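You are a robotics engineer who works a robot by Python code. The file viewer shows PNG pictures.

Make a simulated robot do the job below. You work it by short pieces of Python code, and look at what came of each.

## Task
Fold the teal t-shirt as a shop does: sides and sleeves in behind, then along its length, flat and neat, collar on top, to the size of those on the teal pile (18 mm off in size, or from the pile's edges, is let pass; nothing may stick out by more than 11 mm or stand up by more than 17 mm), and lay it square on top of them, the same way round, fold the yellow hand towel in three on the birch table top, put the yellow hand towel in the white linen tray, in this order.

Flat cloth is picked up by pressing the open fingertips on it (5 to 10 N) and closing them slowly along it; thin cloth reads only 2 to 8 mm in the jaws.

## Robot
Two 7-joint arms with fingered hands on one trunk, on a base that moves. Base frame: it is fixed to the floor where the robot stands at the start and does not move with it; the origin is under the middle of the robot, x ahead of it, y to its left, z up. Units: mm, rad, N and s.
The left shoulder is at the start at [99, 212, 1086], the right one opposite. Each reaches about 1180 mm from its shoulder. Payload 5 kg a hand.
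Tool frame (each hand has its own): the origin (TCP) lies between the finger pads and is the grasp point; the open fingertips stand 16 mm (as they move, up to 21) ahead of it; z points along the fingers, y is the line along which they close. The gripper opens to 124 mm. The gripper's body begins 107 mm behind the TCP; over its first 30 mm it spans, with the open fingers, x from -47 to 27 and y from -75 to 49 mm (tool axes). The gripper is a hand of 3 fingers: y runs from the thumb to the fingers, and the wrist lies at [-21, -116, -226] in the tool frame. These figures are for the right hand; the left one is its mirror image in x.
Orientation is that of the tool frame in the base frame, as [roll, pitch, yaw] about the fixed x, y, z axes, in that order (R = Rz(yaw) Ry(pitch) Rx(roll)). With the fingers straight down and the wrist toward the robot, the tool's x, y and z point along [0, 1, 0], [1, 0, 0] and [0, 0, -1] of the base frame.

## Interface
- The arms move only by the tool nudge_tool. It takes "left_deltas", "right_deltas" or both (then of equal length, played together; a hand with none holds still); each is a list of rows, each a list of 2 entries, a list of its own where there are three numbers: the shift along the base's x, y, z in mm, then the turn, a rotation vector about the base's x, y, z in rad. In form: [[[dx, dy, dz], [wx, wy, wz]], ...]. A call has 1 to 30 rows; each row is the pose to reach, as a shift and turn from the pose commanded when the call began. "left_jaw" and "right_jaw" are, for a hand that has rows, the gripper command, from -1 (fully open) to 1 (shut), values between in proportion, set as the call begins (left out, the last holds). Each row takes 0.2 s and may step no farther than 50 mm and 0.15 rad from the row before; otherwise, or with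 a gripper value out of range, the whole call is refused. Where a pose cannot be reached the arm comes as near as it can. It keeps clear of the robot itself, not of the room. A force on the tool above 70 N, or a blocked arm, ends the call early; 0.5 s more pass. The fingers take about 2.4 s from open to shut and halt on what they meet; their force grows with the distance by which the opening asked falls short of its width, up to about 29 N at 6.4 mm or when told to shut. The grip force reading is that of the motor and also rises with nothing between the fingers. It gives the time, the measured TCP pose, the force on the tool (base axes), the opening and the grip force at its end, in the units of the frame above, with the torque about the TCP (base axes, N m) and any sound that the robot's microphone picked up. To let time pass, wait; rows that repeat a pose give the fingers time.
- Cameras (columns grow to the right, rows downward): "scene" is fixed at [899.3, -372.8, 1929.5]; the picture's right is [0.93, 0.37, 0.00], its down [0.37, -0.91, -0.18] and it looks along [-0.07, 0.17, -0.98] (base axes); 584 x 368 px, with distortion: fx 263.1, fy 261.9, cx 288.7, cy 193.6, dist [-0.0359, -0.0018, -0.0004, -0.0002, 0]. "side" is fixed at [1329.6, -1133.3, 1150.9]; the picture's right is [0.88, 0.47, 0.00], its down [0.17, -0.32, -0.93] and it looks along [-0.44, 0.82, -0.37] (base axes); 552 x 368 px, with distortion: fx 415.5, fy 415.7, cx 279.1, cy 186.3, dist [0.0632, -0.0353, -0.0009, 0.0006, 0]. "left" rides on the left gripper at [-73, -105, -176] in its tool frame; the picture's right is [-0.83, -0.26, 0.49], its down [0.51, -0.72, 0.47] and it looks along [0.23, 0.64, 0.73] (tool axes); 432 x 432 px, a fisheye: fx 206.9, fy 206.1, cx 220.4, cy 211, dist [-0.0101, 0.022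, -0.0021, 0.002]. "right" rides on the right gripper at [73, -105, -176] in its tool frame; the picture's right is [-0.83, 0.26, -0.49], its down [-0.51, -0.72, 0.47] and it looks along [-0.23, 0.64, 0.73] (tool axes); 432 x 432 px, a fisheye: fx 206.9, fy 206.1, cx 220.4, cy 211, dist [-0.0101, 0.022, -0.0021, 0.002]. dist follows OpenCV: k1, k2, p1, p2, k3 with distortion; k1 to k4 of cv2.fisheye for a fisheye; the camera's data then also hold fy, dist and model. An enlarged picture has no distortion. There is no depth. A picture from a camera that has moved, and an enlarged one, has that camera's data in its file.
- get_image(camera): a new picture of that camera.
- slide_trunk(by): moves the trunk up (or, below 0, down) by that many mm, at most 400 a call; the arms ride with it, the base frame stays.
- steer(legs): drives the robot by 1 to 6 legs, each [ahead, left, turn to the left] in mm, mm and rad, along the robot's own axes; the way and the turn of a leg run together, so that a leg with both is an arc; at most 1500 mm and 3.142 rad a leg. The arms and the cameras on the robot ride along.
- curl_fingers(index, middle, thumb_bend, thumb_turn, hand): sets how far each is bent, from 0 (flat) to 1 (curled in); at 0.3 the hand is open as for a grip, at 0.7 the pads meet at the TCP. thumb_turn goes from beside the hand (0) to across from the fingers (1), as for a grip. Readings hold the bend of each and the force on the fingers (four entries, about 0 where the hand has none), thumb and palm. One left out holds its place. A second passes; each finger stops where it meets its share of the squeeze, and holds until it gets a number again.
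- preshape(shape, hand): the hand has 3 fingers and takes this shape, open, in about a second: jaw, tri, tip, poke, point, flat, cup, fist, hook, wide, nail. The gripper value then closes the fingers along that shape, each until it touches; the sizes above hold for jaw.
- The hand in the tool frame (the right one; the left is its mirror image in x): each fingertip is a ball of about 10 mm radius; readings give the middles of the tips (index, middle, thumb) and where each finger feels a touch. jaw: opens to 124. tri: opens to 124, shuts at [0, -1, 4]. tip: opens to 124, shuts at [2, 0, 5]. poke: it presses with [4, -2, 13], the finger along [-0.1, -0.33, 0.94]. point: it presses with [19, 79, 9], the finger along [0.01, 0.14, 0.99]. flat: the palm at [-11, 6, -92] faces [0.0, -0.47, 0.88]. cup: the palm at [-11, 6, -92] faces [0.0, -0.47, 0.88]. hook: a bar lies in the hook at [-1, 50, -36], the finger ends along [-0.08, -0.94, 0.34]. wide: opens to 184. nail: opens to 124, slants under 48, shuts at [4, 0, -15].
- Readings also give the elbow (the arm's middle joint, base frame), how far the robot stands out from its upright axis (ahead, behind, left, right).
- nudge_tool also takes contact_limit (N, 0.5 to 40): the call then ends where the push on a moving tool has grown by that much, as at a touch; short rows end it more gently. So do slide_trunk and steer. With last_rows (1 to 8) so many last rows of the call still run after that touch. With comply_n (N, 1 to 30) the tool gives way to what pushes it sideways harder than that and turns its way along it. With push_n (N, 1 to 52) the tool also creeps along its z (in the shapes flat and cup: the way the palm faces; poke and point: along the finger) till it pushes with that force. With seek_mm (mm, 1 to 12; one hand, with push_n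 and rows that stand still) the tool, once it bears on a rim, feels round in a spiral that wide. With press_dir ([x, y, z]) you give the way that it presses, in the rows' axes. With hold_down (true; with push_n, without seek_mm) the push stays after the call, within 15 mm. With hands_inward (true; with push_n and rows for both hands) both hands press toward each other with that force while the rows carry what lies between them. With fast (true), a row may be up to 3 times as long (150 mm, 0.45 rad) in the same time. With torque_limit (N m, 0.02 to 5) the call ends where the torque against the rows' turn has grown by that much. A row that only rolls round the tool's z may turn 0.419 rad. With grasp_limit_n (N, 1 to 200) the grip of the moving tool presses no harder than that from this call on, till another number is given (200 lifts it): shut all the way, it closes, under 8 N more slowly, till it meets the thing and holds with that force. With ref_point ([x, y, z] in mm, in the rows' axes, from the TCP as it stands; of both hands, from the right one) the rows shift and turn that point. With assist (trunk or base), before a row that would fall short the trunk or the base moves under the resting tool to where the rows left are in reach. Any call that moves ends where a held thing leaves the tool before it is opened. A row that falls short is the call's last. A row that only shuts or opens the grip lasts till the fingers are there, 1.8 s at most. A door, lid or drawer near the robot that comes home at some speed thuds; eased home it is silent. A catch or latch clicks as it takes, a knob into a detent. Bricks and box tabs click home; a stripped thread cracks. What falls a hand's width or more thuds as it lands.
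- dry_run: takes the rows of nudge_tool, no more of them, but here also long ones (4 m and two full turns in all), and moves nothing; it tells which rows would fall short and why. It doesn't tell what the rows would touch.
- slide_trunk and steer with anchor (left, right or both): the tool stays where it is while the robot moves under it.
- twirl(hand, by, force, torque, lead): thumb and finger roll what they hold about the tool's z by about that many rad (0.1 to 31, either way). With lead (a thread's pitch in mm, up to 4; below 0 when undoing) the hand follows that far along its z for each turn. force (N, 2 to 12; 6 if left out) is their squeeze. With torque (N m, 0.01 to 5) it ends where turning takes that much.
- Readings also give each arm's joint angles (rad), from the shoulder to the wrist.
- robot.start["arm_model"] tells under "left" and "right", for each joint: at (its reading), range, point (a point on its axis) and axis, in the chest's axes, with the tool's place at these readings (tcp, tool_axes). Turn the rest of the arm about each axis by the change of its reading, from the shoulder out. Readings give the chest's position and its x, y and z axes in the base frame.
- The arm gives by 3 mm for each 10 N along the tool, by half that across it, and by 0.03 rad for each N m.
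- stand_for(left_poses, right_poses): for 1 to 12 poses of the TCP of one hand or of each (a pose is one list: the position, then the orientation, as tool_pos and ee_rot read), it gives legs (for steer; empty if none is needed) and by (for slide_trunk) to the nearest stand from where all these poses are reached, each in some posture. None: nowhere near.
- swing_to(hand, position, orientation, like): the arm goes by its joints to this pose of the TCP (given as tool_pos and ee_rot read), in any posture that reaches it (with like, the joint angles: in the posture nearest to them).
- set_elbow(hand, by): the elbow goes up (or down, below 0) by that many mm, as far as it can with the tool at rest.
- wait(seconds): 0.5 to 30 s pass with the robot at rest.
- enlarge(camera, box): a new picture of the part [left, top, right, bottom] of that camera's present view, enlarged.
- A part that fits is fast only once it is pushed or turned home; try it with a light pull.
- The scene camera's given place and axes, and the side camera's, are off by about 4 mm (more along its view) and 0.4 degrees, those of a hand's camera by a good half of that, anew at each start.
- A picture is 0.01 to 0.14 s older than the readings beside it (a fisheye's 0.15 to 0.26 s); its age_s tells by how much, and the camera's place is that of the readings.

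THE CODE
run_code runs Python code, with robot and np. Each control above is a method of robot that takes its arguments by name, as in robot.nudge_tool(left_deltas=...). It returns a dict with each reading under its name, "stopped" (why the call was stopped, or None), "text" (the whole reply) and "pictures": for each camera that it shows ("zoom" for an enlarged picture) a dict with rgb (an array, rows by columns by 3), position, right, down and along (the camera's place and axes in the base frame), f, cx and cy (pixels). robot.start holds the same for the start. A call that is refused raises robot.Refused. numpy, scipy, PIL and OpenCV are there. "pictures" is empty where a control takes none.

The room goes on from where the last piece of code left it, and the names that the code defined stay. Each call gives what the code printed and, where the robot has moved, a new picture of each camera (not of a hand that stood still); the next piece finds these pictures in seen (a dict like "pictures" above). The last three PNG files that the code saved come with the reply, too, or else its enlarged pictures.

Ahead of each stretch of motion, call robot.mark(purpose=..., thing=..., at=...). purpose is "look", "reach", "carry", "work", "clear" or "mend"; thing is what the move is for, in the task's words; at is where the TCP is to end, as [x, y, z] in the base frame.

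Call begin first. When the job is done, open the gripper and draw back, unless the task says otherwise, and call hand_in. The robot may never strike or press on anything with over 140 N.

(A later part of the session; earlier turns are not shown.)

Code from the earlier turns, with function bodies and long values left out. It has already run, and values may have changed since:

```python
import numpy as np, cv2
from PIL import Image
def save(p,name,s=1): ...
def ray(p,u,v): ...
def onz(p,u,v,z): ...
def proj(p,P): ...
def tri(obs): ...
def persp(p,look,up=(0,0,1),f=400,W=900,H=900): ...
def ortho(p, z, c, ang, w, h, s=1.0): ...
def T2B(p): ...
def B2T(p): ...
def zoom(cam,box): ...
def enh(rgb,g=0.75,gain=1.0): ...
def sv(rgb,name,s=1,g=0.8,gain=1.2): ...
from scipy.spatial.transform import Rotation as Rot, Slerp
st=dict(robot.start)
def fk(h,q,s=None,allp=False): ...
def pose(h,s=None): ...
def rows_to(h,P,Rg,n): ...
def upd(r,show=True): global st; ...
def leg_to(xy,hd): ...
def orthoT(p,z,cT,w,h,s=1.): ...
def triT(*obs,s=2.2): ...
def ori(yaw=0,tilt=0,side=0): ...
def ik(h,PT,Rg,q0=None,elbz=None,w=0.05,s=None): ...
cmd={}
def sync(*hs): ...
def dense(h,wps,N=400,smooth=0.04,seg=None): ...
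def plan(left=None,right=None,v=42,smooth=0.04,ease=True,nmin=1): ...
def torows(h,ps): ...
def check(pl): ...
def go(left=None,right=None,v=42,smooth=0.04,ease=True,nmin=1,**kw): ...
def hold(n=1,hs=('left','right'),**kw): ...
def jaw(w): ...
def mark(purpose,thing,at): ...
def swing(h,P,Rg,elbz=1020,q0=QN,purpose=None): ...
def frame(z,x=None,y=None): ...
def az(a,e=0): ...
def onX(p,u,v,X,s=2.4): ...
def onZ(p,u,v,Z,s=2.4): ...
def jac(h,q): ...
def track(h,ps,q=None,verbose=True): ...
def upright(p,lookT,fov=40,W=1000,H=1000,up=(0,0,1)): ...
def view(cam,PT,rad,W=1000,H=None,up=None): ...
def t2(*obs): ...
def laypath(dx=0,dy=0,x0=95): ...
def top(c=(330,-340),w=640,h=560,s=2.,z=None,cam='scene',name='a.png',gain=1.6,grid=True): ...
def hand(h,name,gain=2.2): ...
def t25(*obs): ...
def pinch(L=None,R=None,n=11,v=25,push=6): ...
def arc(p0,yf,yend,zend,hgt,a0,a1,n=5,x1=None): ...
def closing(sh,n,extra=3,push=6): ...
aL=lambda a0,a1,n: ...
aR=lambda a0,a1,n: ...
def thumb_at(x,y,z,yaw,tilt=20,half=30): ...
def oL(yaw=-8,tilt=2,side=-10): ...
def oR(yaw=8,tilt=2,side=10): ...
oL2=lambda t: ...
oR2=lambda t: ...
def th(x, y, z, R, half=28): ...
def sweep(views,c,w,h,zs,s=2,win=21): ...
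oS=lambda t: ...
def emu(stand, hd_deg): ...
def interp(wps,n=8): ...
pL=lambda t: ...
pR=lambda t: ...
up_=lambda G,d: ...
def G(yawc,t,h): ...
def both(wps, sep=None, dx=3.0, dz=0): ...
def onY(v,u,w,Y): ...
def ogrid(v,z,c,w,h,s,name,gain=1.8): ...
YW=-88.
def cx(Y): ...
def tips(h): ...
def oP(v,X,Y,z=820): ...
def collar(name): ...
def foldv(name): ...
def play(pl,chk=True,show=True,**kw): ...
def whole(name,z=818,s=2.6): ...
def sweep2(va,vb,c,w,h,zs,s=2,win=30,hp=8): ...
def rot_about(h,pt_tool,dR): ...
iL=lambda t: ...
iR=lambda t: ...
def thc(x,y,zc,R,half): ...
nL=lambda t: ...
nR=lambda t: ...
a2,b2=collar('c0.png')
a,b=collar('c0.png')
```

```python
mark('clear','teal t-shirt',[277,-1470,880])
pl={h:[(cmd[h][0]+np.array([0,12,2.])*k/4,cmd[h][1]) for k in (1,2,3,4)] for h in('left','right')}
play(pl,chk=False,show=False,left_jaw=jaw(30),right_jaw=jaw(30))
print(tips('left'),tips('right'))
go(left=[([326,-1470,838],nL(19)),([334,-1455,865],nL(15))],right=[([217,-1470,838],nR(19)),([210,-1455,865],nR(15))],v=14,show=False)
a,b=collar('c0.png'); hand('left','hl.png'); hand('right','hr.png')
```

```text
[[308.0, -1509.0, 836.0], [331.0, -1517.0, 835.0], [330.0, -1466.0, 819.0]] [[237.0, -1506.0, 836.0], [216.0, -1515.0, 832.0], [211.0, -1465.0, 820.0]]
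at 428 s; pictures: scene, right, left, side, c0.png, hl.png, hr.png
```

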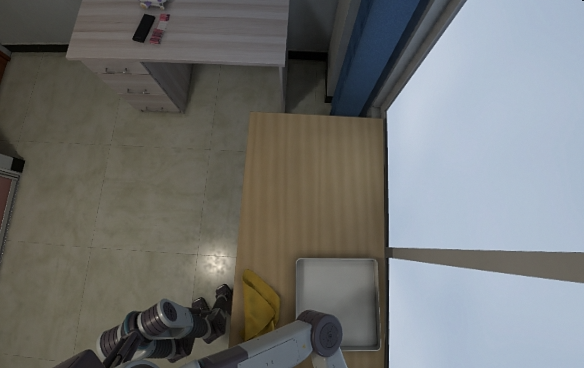

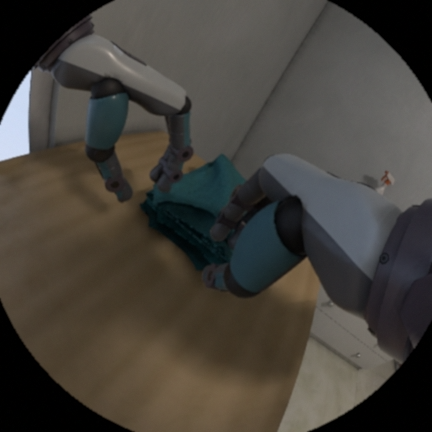

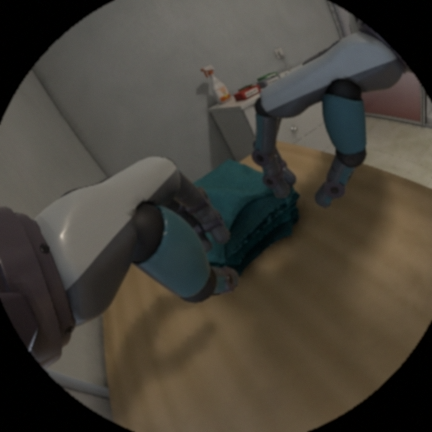

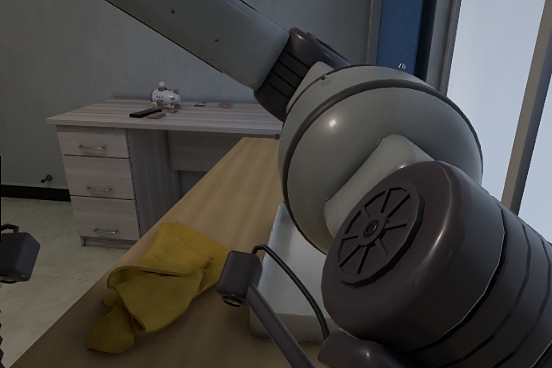

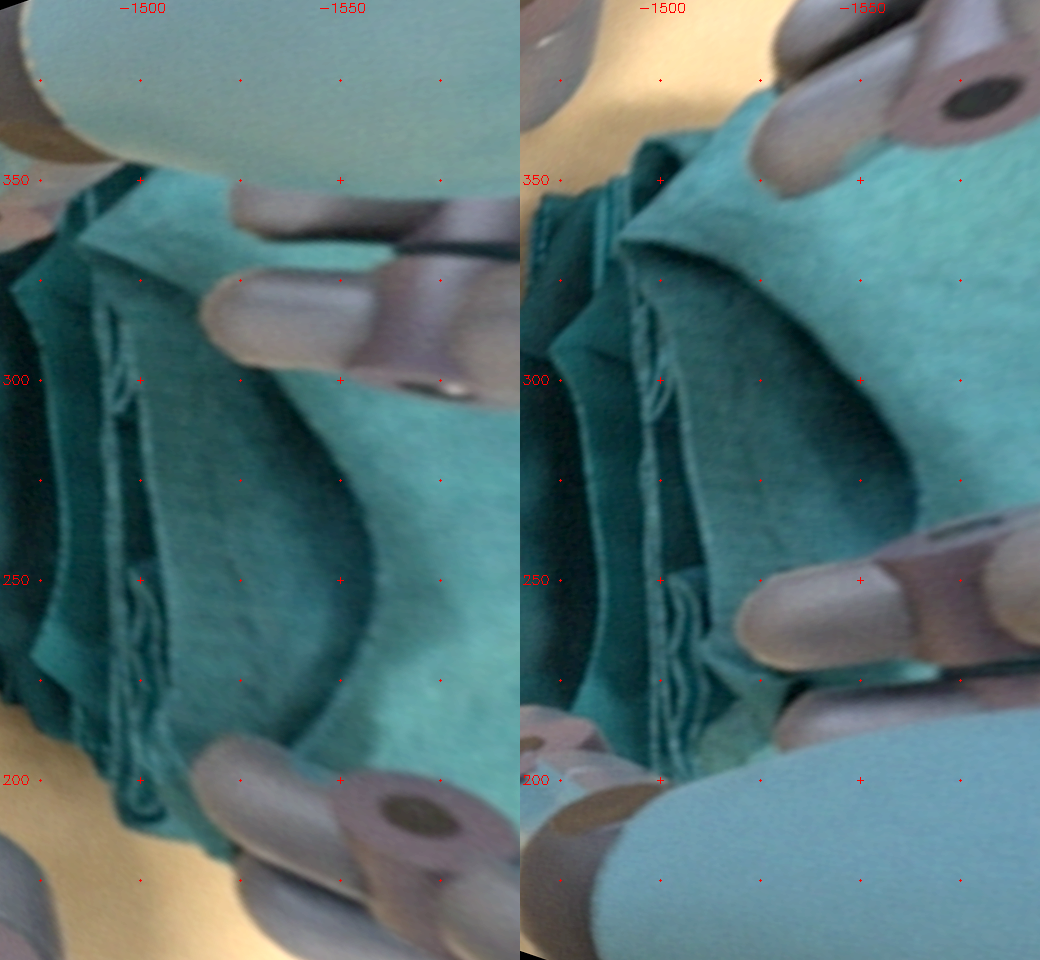

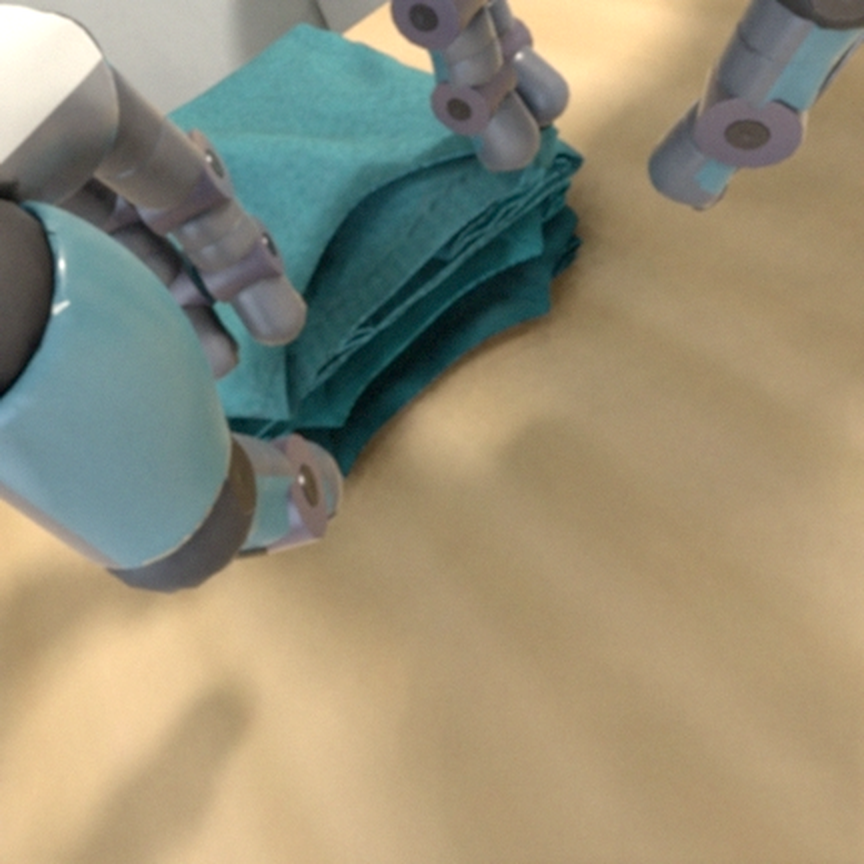

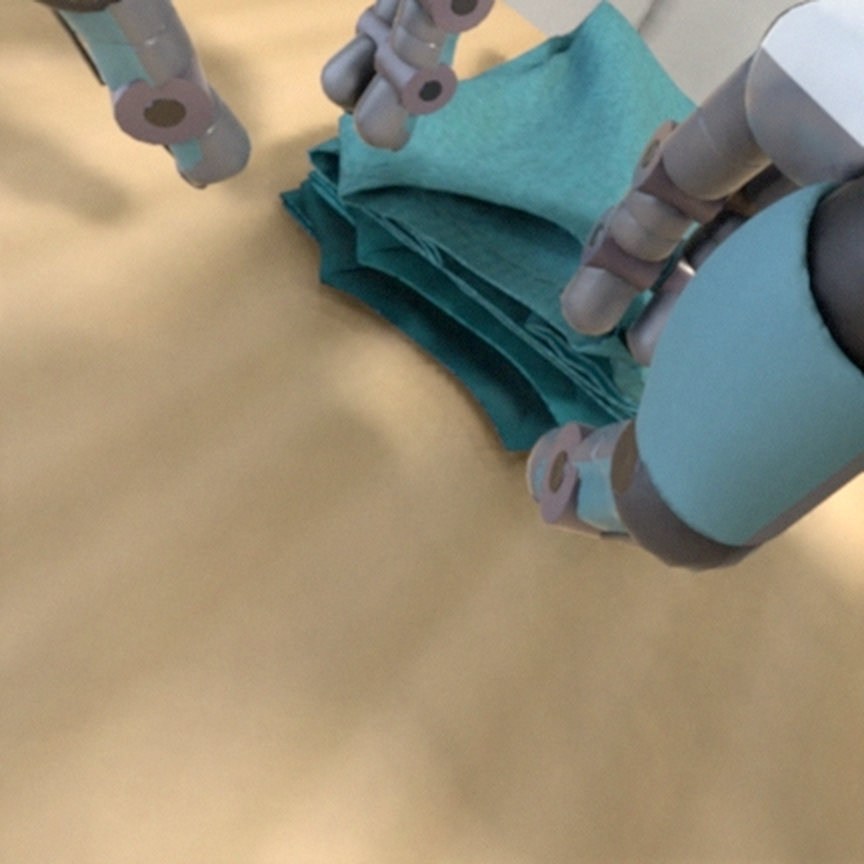

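```python
mark('look','teal t-shirt',[277,-1635,965])
W=both([((275,-1500,930),YW,8),((277,-1625,965),YW,0)],sep=160)
go(**W,v=35,show=False)
a,b=whole('w.png',z=815);a2,b2=collar('c0.png')
```

```text
at 430 s; pictures: scene, right, left, side, w.png, c0.png
```

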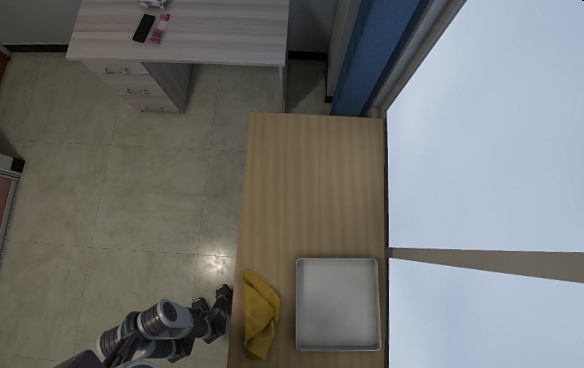

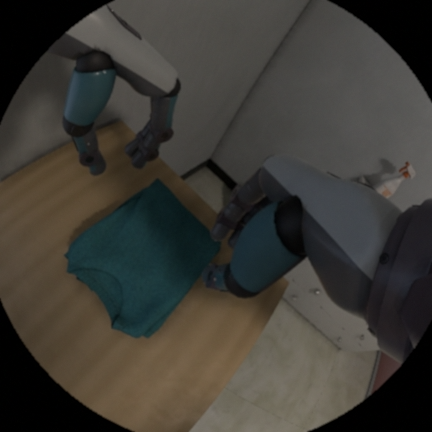

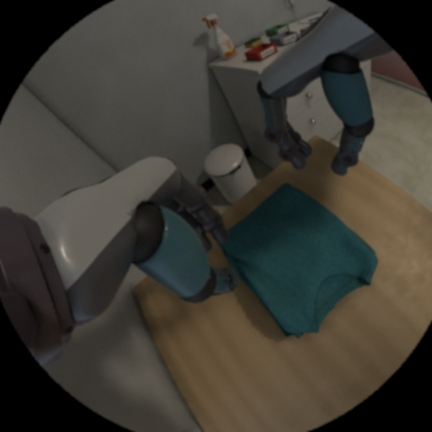

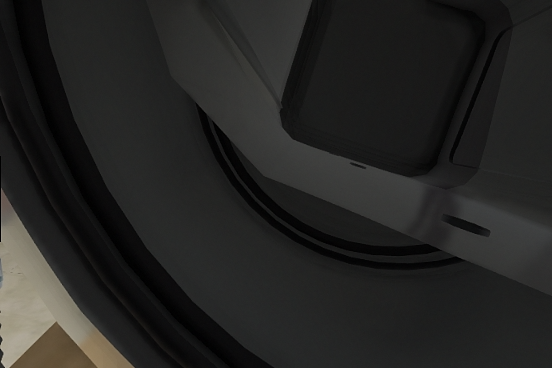

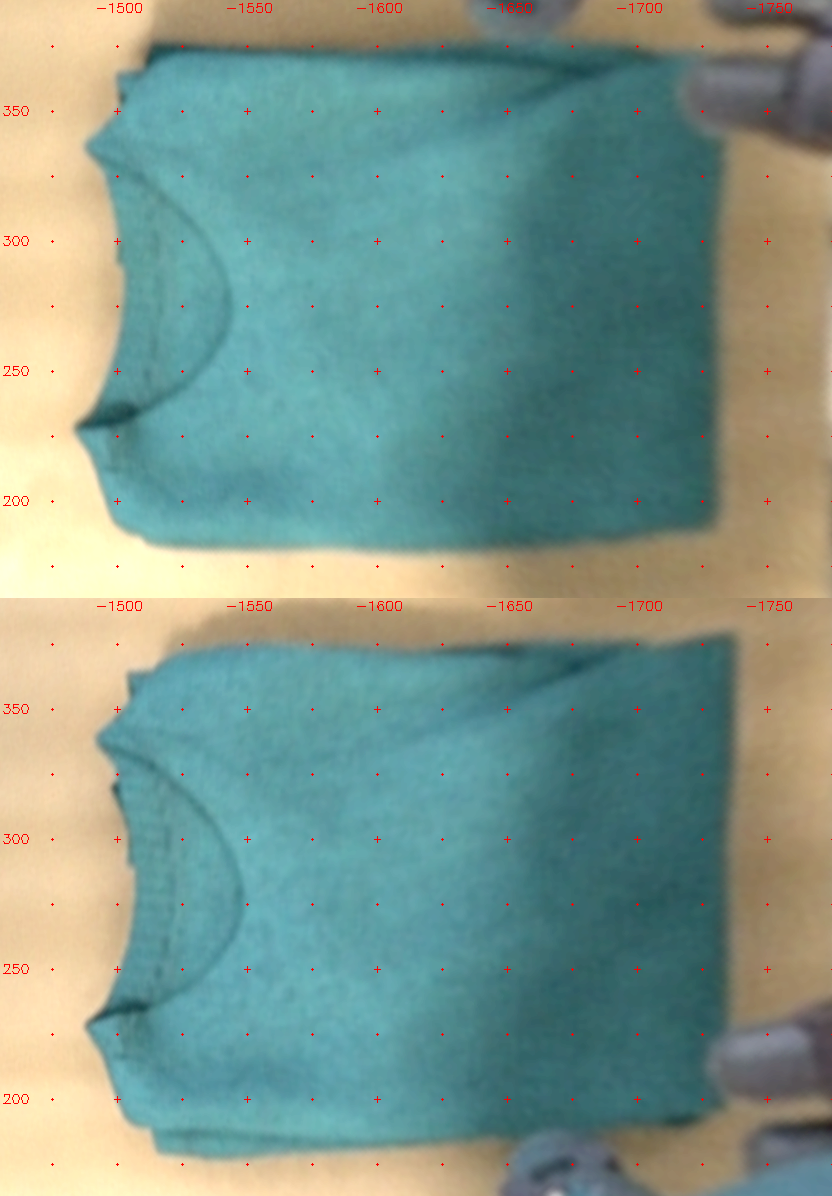

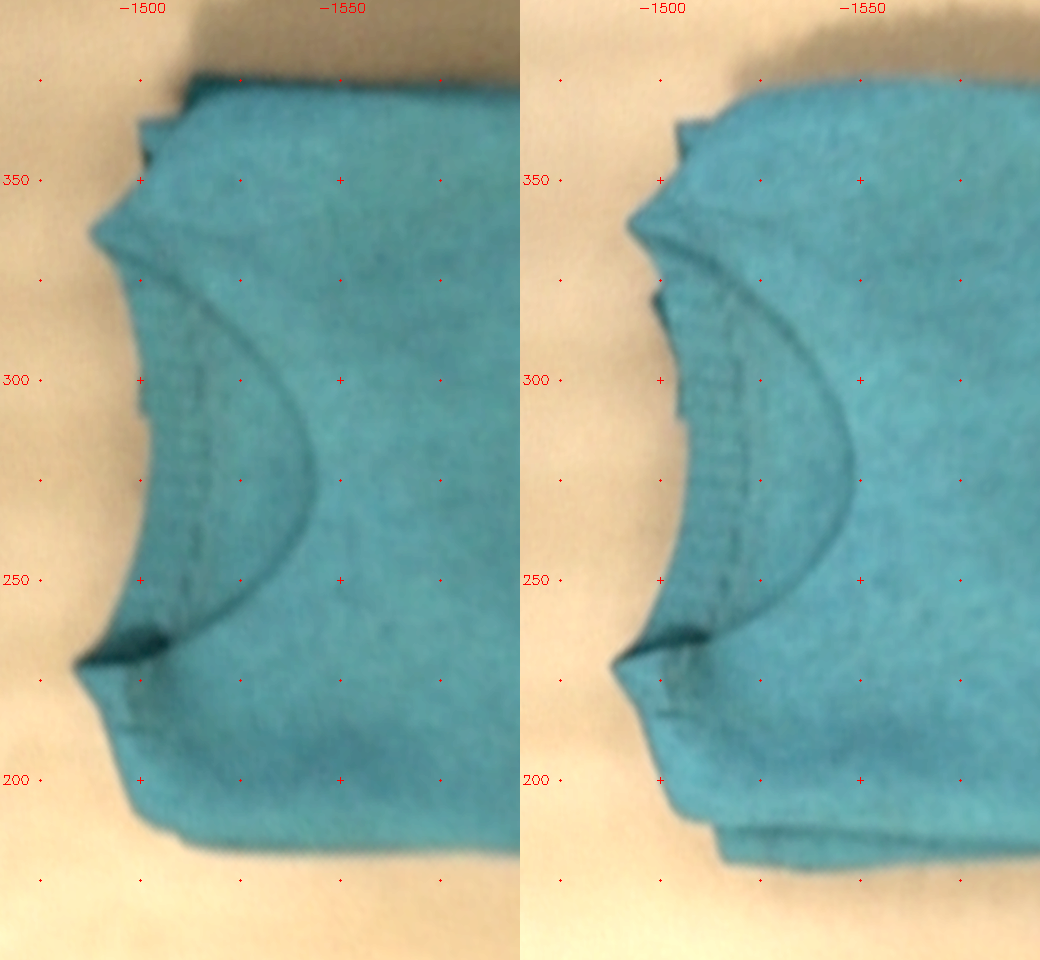

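```python
pts=dict(tipF=((337,-1487.5),(338.5,-1491.5)),tipN=((228.5,-1483.5),(228.5,-1487.5)),hemF=((364.5,-1499.5),(364.5,-1504)),scoop=((277,-1543.5),(277,-1548.5)),hemflap=((291,-1499.5),(290.5,-1504.5)))
for k,(p,q) in pts.items(): print(k,t2(oP(a2,*p,815),oP(b2,*q,815)))
Z,C=sweep2(a,b,(278,-1615),260,200,np.arange(795,850,1.5))
np.set_printoptions(linewidth=200)
print(np.where(C>0.35,Z,0)[20::36,20::36].round().astype(int))
Image.fromarray(np.hstack([enh(a['rgb'],0.8,2.4),enh(b['rgb'],0.8,2.4)])).resize((1800,900)).save('ab.png')
```

```text
tipF (array([  337. , -1489.9,   819.2]), [2.0, 2.0])
tipN (array([  228.4, -1485.4,   814.4]), [2.0, 2.0])
hemF (array([  364.6, -1501.7,   814.7]), [2.2, 2.2])
scoop (array([  277. , -1546. ,   814.6]), [2.5, 2.5])
hemflap (array([  290.9, -1501.9,   813.1]), [2.5, 2.5])
[[  0   0 795 849 849 819 816 816 819 824 822 820 820 831]
 [806   0   0   0   0   0 822 820 824 825 824 825   0   0]
 [830 832 832   0   0   0 822 825 826 826 830   0   0 804]
 [837 838 840   0 826   0 822 828 830 831   0   0   0 802]
 [849 849 844 849   0   0 824   0 828 834 795   0   0 801]
 [  0   0   0   0   0   0   0   0   0   0   0   0 818 801]
 [795   0 800 795   0   0   0   0 830 832   0   0   0 801]
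 [795 814 808   0   0   0   0   0   0   0   0   0 826 801]
 [849 818 812   0   0   0   0   0   0   0   0   0 825 802]
 [848 830 824 818   0   0   0 824 830 830 828   0 816   0]
 [831 820 820 818 814 813 814 819 825 830 825 822 816 816]]
at 430 s; pictures: ab.png
```

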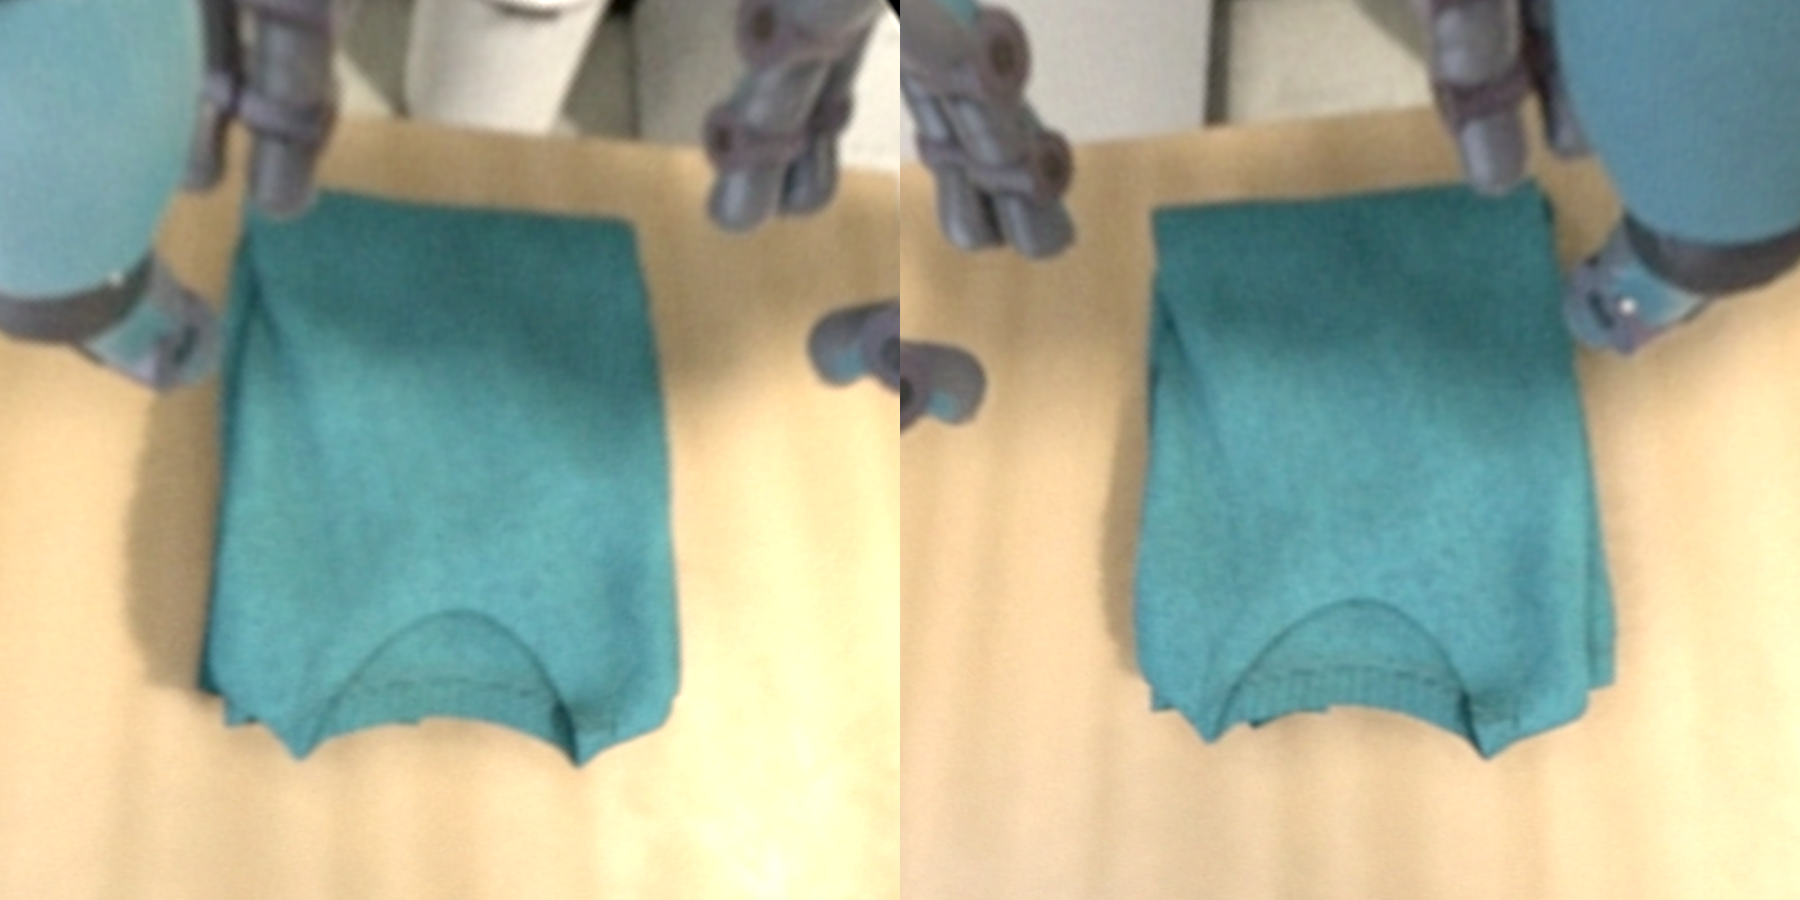

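```python
import copy
def fixv(v,obs,Ps):
    # rotate the view so that rays through obs pass the true points
    A_=[];B_=[]
    for (X,Y,z),P in zip(obs,Ps):
        d1=T2B([X,Y,z])-v['position'];d2=T2B(P)-v['position'];A_.append(d1/np.linalg.norm(d1));B_.append(d2/np.linalg.norm(d2))
    m1=np.mean(A_,0);m2=np.mean(B_,0);rv=np.cross(m1/np.linalg.norm(m1),m2/np.linalg.norm(m2));R_=Rot.from_rotvec(rv)
    w=dict(v)
    for k in('right','down','along'): w[k]=R_.apply(v[k])
    print('deg',np.degrees(np.linalg.norm(rv)));return w
Ps=[(365.2,-1502.6,803.9),(290,-1503.6,804.7)]
af=fixv(a,[(364.5,-1499.5,815),(291,-1499.5,815)],Ps);bf=fixv(b,[(364.5,-1504,815),(290.5,-1504.5,815)],Ps)
zs=np.arange(790,845,1.)
Z,C=sweep2(af,bf,(278,-1615),260,200,zs,win=36)
print(np.arange(-1485-10,-1745,-18))
for i,row in enumerate(np.where(C>0.3,Z,0)[20::36,20::36].round().astype(int)): print(368-18*i,row)
Image.fromarray(np.vstack([ogrid(v,812,(278,-1615),320,230,2.6,None,gain=2.4) for v in(af,bf)])).save('w.png')
```

```text
deg 0.6696734710214921
deg 0.5064341752044244
[-1495 -1513 -1531 -1549 -1567 -1585 -1603 -1621 -1639 -1657 -1675 -1693 -1711 -1729]
368 [802 798 790 838 844 844 806 806 809 811 817 813 810 817]
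350 [812 809   0 820 817 814 812 812 814 819 821 818   0   0]
332 [812 816 818 819 817 815 815 817 820 823 823 822 844 809]
314 [  0 814 817 818 818 817 817 818 819 822 824 844 844 806]
296 [798 805 813 815 819 819 817 817 820 823 825 844 844 804]
278 [803 804 806 812 818 819 816 818 822 825 825 844 844 805]
260 [808 807 808 812 818 819 820 822 825 828 828 830 835 805]
242 [810 810 810 813 818 820 822 823 823 826 829 832 843 805]
224 [810 813 812 816 817 819 823 825 824 823 826 826 844 804]
206 [806 811 814 814 812   0   0 821 823 824 824 822 815   0]
188 [809 809 812 809   0   0   0 817 820 824 822 820 814 814]
at 430 s; pictures: w.png
```

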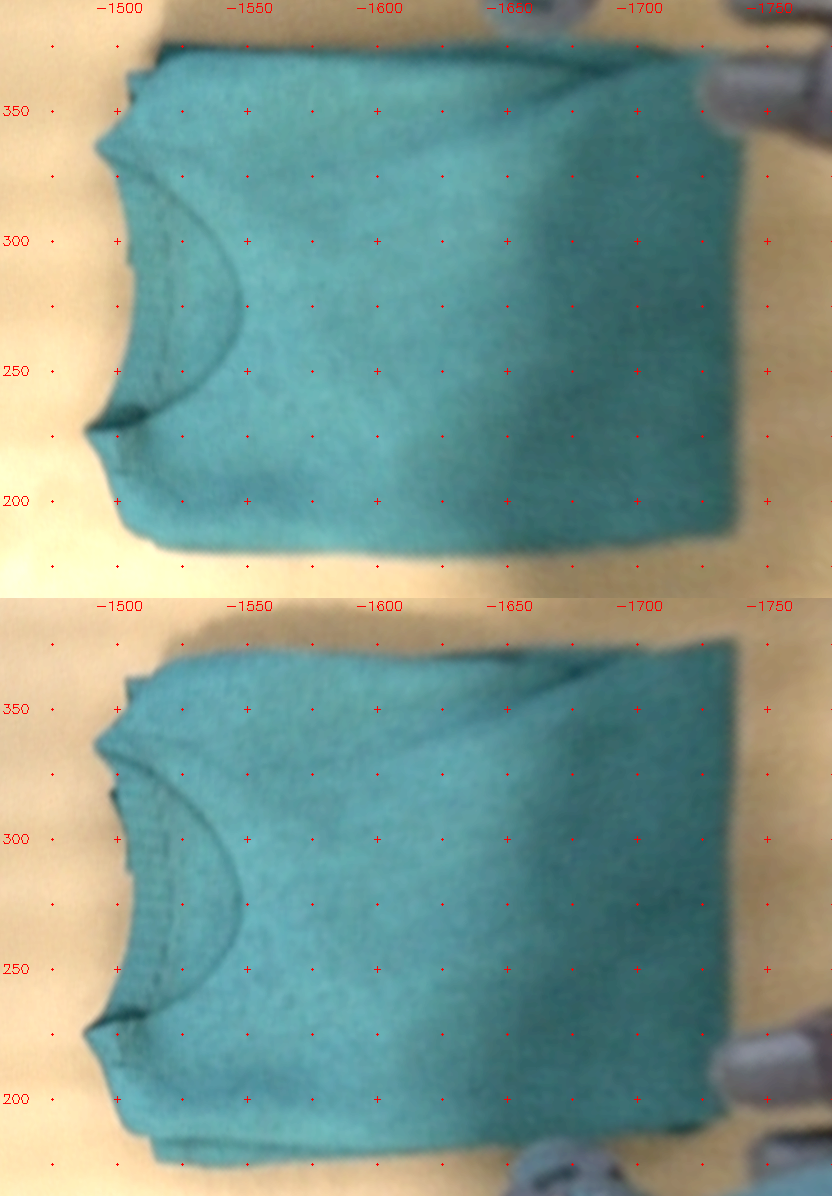

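```python
mark('work','teal t-shirt',[284,-1695,830])
W=both([((284,-1693,875),YW,0),((284,-1695,831),YW,0)],sep=132)
go(**W,v=22,show=False,left_jaw=jaw(46),right_jaw=jaw(46))
print(st['left_force'],st['right_force'],tips('left'),tips('right'),st['left_finger forces'],st['right_finger forces'])
a,b=whole('w.png',z=812)
```

```text
[0.1, -0.7, 1.4] [0.9, 1.1, 0.8] [[332.0, -1720.0, 827.0], [355.0, -1726.0, 825.0], [358.0, -1657.0, 830.0]] [[238.0, -1727.0, 827.0], [217.0, -1734.0, 827.0], [208.0, -1668.0, 831.0]] [0.1, 0.0, 0.0, 0.0, 0.1, 0.0] [0.0, 0.0, 0.0, 0.1, 0.1, 0.0]
at 433 s; pictures: scene, right, left, side, w.png
```

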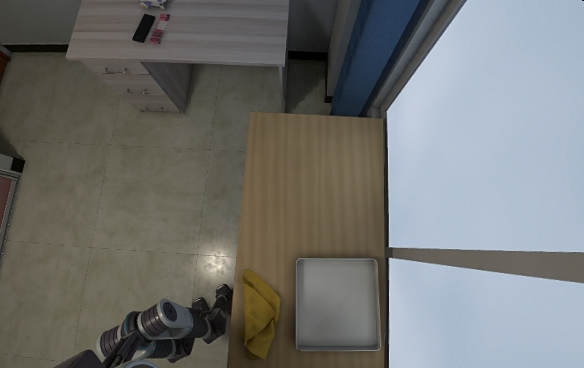

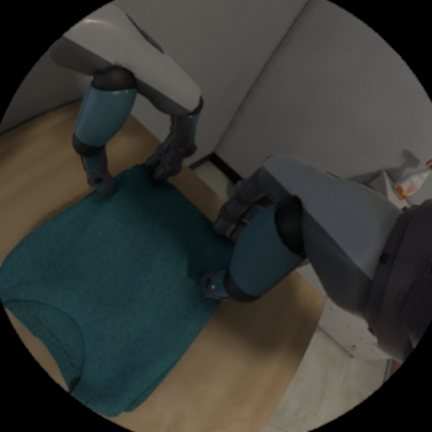

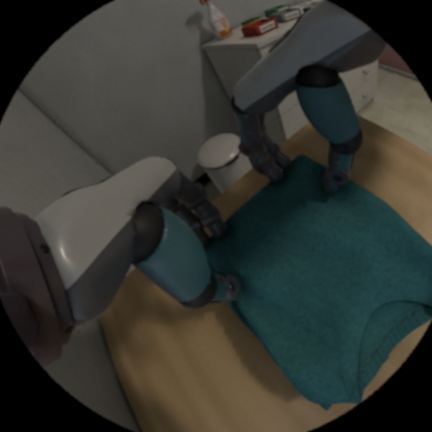

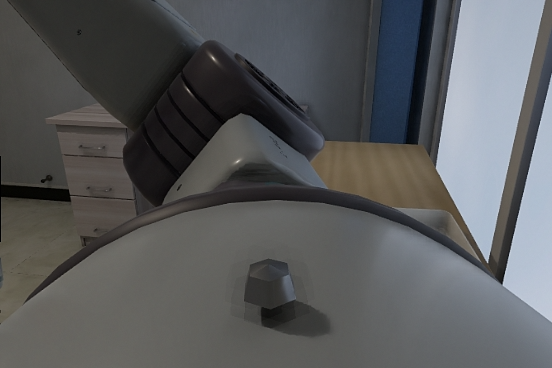

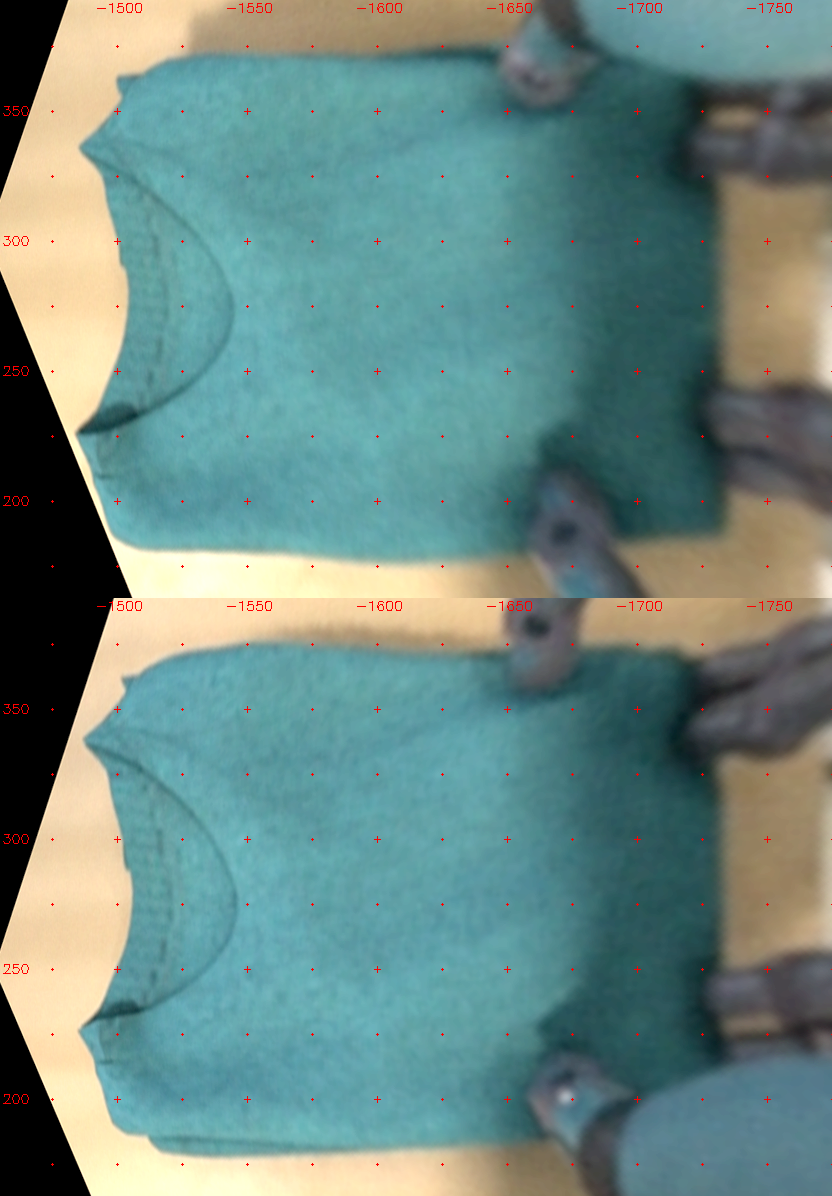

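```python
W=both([((284,-1695,827),YW,0)],sep=132);go(**W,v=4,show=False,nmin=2)
print(st['left_force'],st['right_force'])
mark('clear','teal t-shirt',[280,-1680,930])
W=both([((284,-1695,870),YW,0),((280,-1680,935),YW,0)],sep=150);go(**W,v=30,show=False)
a,b=whole('w.png',z=812)
a2,b2=collar('c0.png')
```

```text
[-0.1, 0.3, 2.6] [1.0, -0.1, 1.4]
at 435 s; pictures: scene, right, left, side, w.png, c0.png
```

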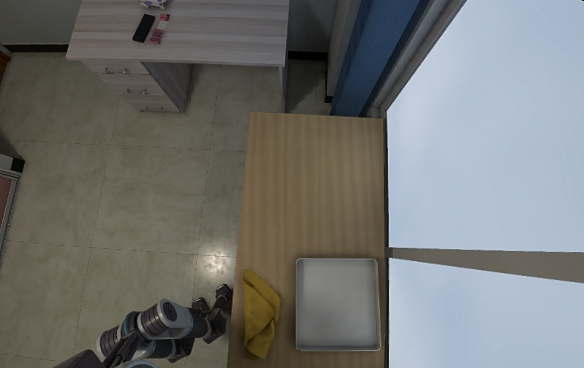

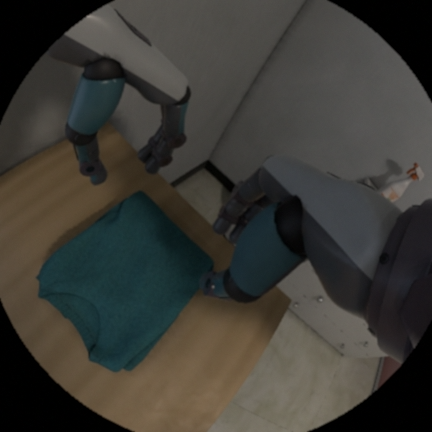

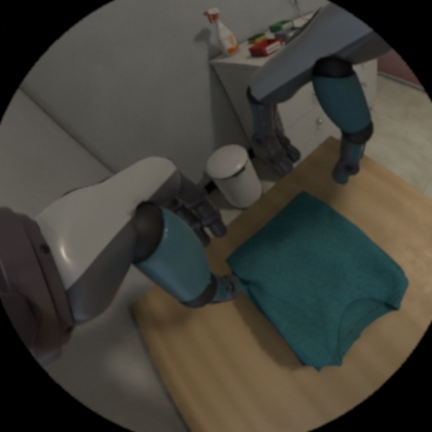

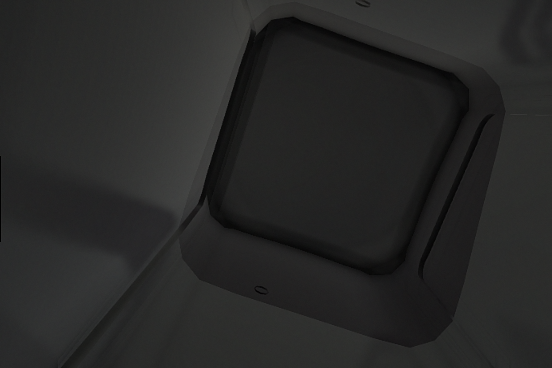

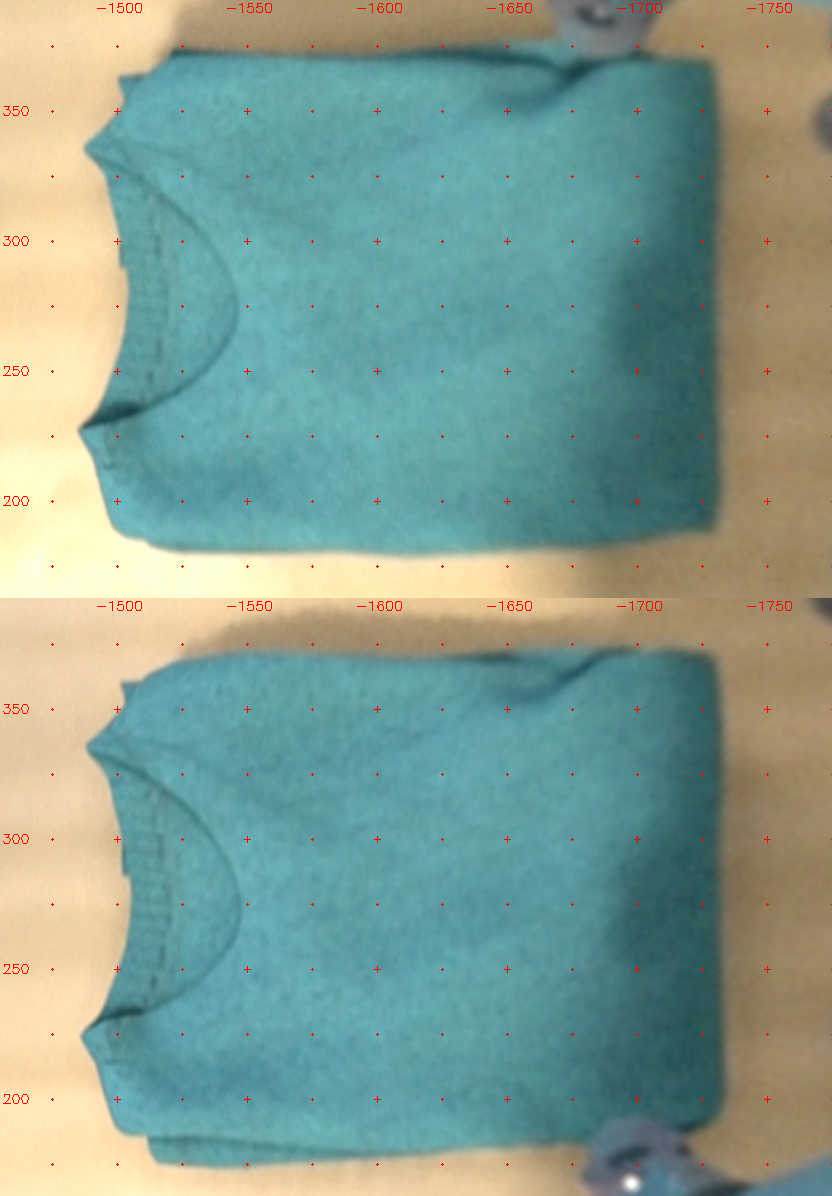

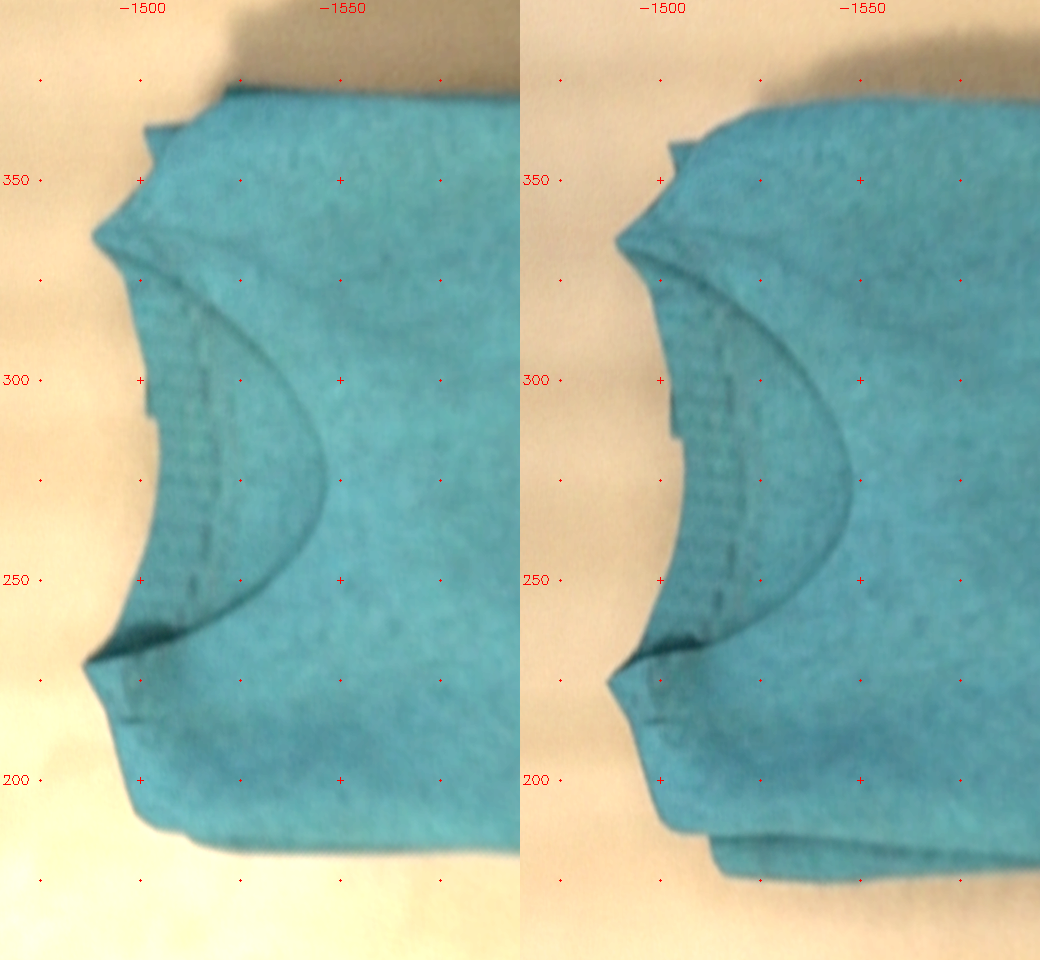

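```python
for k,(p,q) in dict(tipF=((336,-1488),(334.5,-1488.5)),tipN=((228.5,-1485.5),(224.5,-1486.5)),hemF=((363,-1501),(359,-1502)),hemflap=((291,-1501.5),(286,-1502.5)),scoop=((277,-1547),(274,-1548))).items(): print(k,t2(oP(a2,*p,815),oP(b2,*q,815)))
zs=np.arange(790,845,1.)
af=fixv(a,[(363,-1501,815),(291,-1501.5,815)],Ps);bf=fixv(b,[(359,-1502,815),(286,-1502.5,815)],Ps)
Z,C=sweep2(af,bf,(278,-1615),260,200,zs,win=36)
print('   ',np.arange(-1485-10,-1745,-18))
for i,row in enumerate(np.where(C>0.3,Z,0)[20::36,20::36].round().astype(int)): print(368-18*i,row)
Image.fromarray(np.hstack([enh(a['rgb'],0.8,2.4),enh(b['rgb'],0.8,2.4)])).resize((1800,900)).save('ab.png')
```

```text
tipF (array([  336.2, -1486.9,   810.3]), [0.2, 0.2])
tipN (array([  224.4, -1482.3,   801.9]), [0.4, 0.4])
hemF (array([  364.6, -1498.5,   802.1]), [0.4, 0.4])
hemflap (array([  289.2, -1498.2,   798.6]), [0.4, 0.4])
scoop (array([  275.5, -1546.7,   805.3]), [0.4, 0.4])
deg 0.7485199882172152
deg 0.6429019017326432
    [-1495 -1513 -1531 -1549 -1567 -1585 -1603 -1621 -1639 -1657 -1675 -1693 -1711 -1729]
368 [806 805 801 808 843 813 810 807 810 813 815 820 821 821]
350 [813 810 813 819 818 816 816 815 815 818 819 821 825 821]
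332 [814 817 820 820 819 817 817 819 823 824 824 824 844 819]
314 [814 817 821 821 820 818 819 821 823 823 821 823 830 818]
296 [804 807 817 819 820 820 819 819 821 822 823 824 825 820]
278 [803 805 806 811 818 819 818 819 821 823 825 825 826 820]
260 [806 806 808 810 817 821 821 823 825 825 825 825 826 821]
242 [809 810 810 813 818 821 823 825 825 825 825 826 844 821]
224 [808 812 812 816 818 820 823 823 823 822 823 826 829 822]
206 [809 814 817 817 816   0   0 819 821 820 820   0 821 817]
188 [813 814 816 816 813   0 815 815 818 817 817 843   0 816]
at 435 s; pictures: ab.png
```

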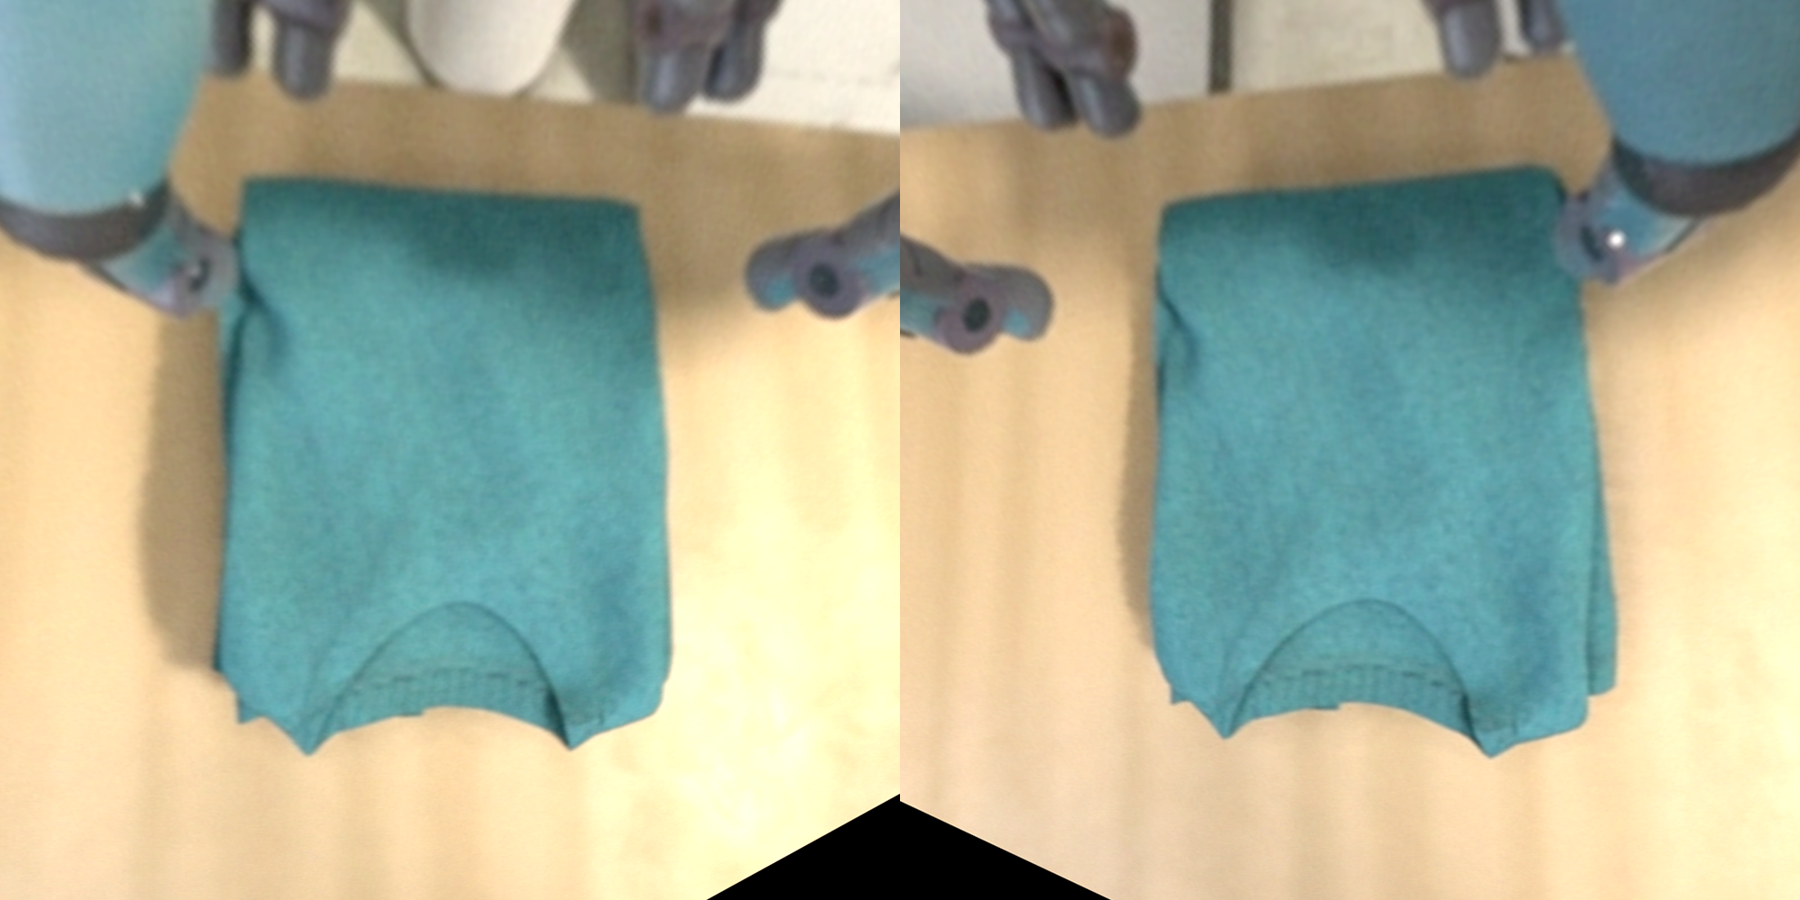

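```python
a3=view('left',[195,-1530,810],70,800,800,up=(0,-1,0));b3=view('right',[195,-1530,810],70,800,800,up=(0,-1,0))
a3f=fixv(a3,[(363,-1501,815),(291,-1501.5,815)],Ps);b3f=fixv(b3,[(359,-1502,815),(286,-1502.5,815)],Ps)
Image.fromarray(np.vstack([np.hstack([ogrid(v,z,(195,-1535),110,80,6,None,gain=2.4) for v in(a3f,b3f)]) for z in (802,813)])).save('c1.png')
print(B2T(a3['position']),B2T(b3['position']))
```

```text
deg 0.7485199882172152
deg 0.6429019017326432
[  325.  -1569.9  1118.3] [  226.6 -1575.4  1120. ]
at 435 s; pictures: c1.png
```

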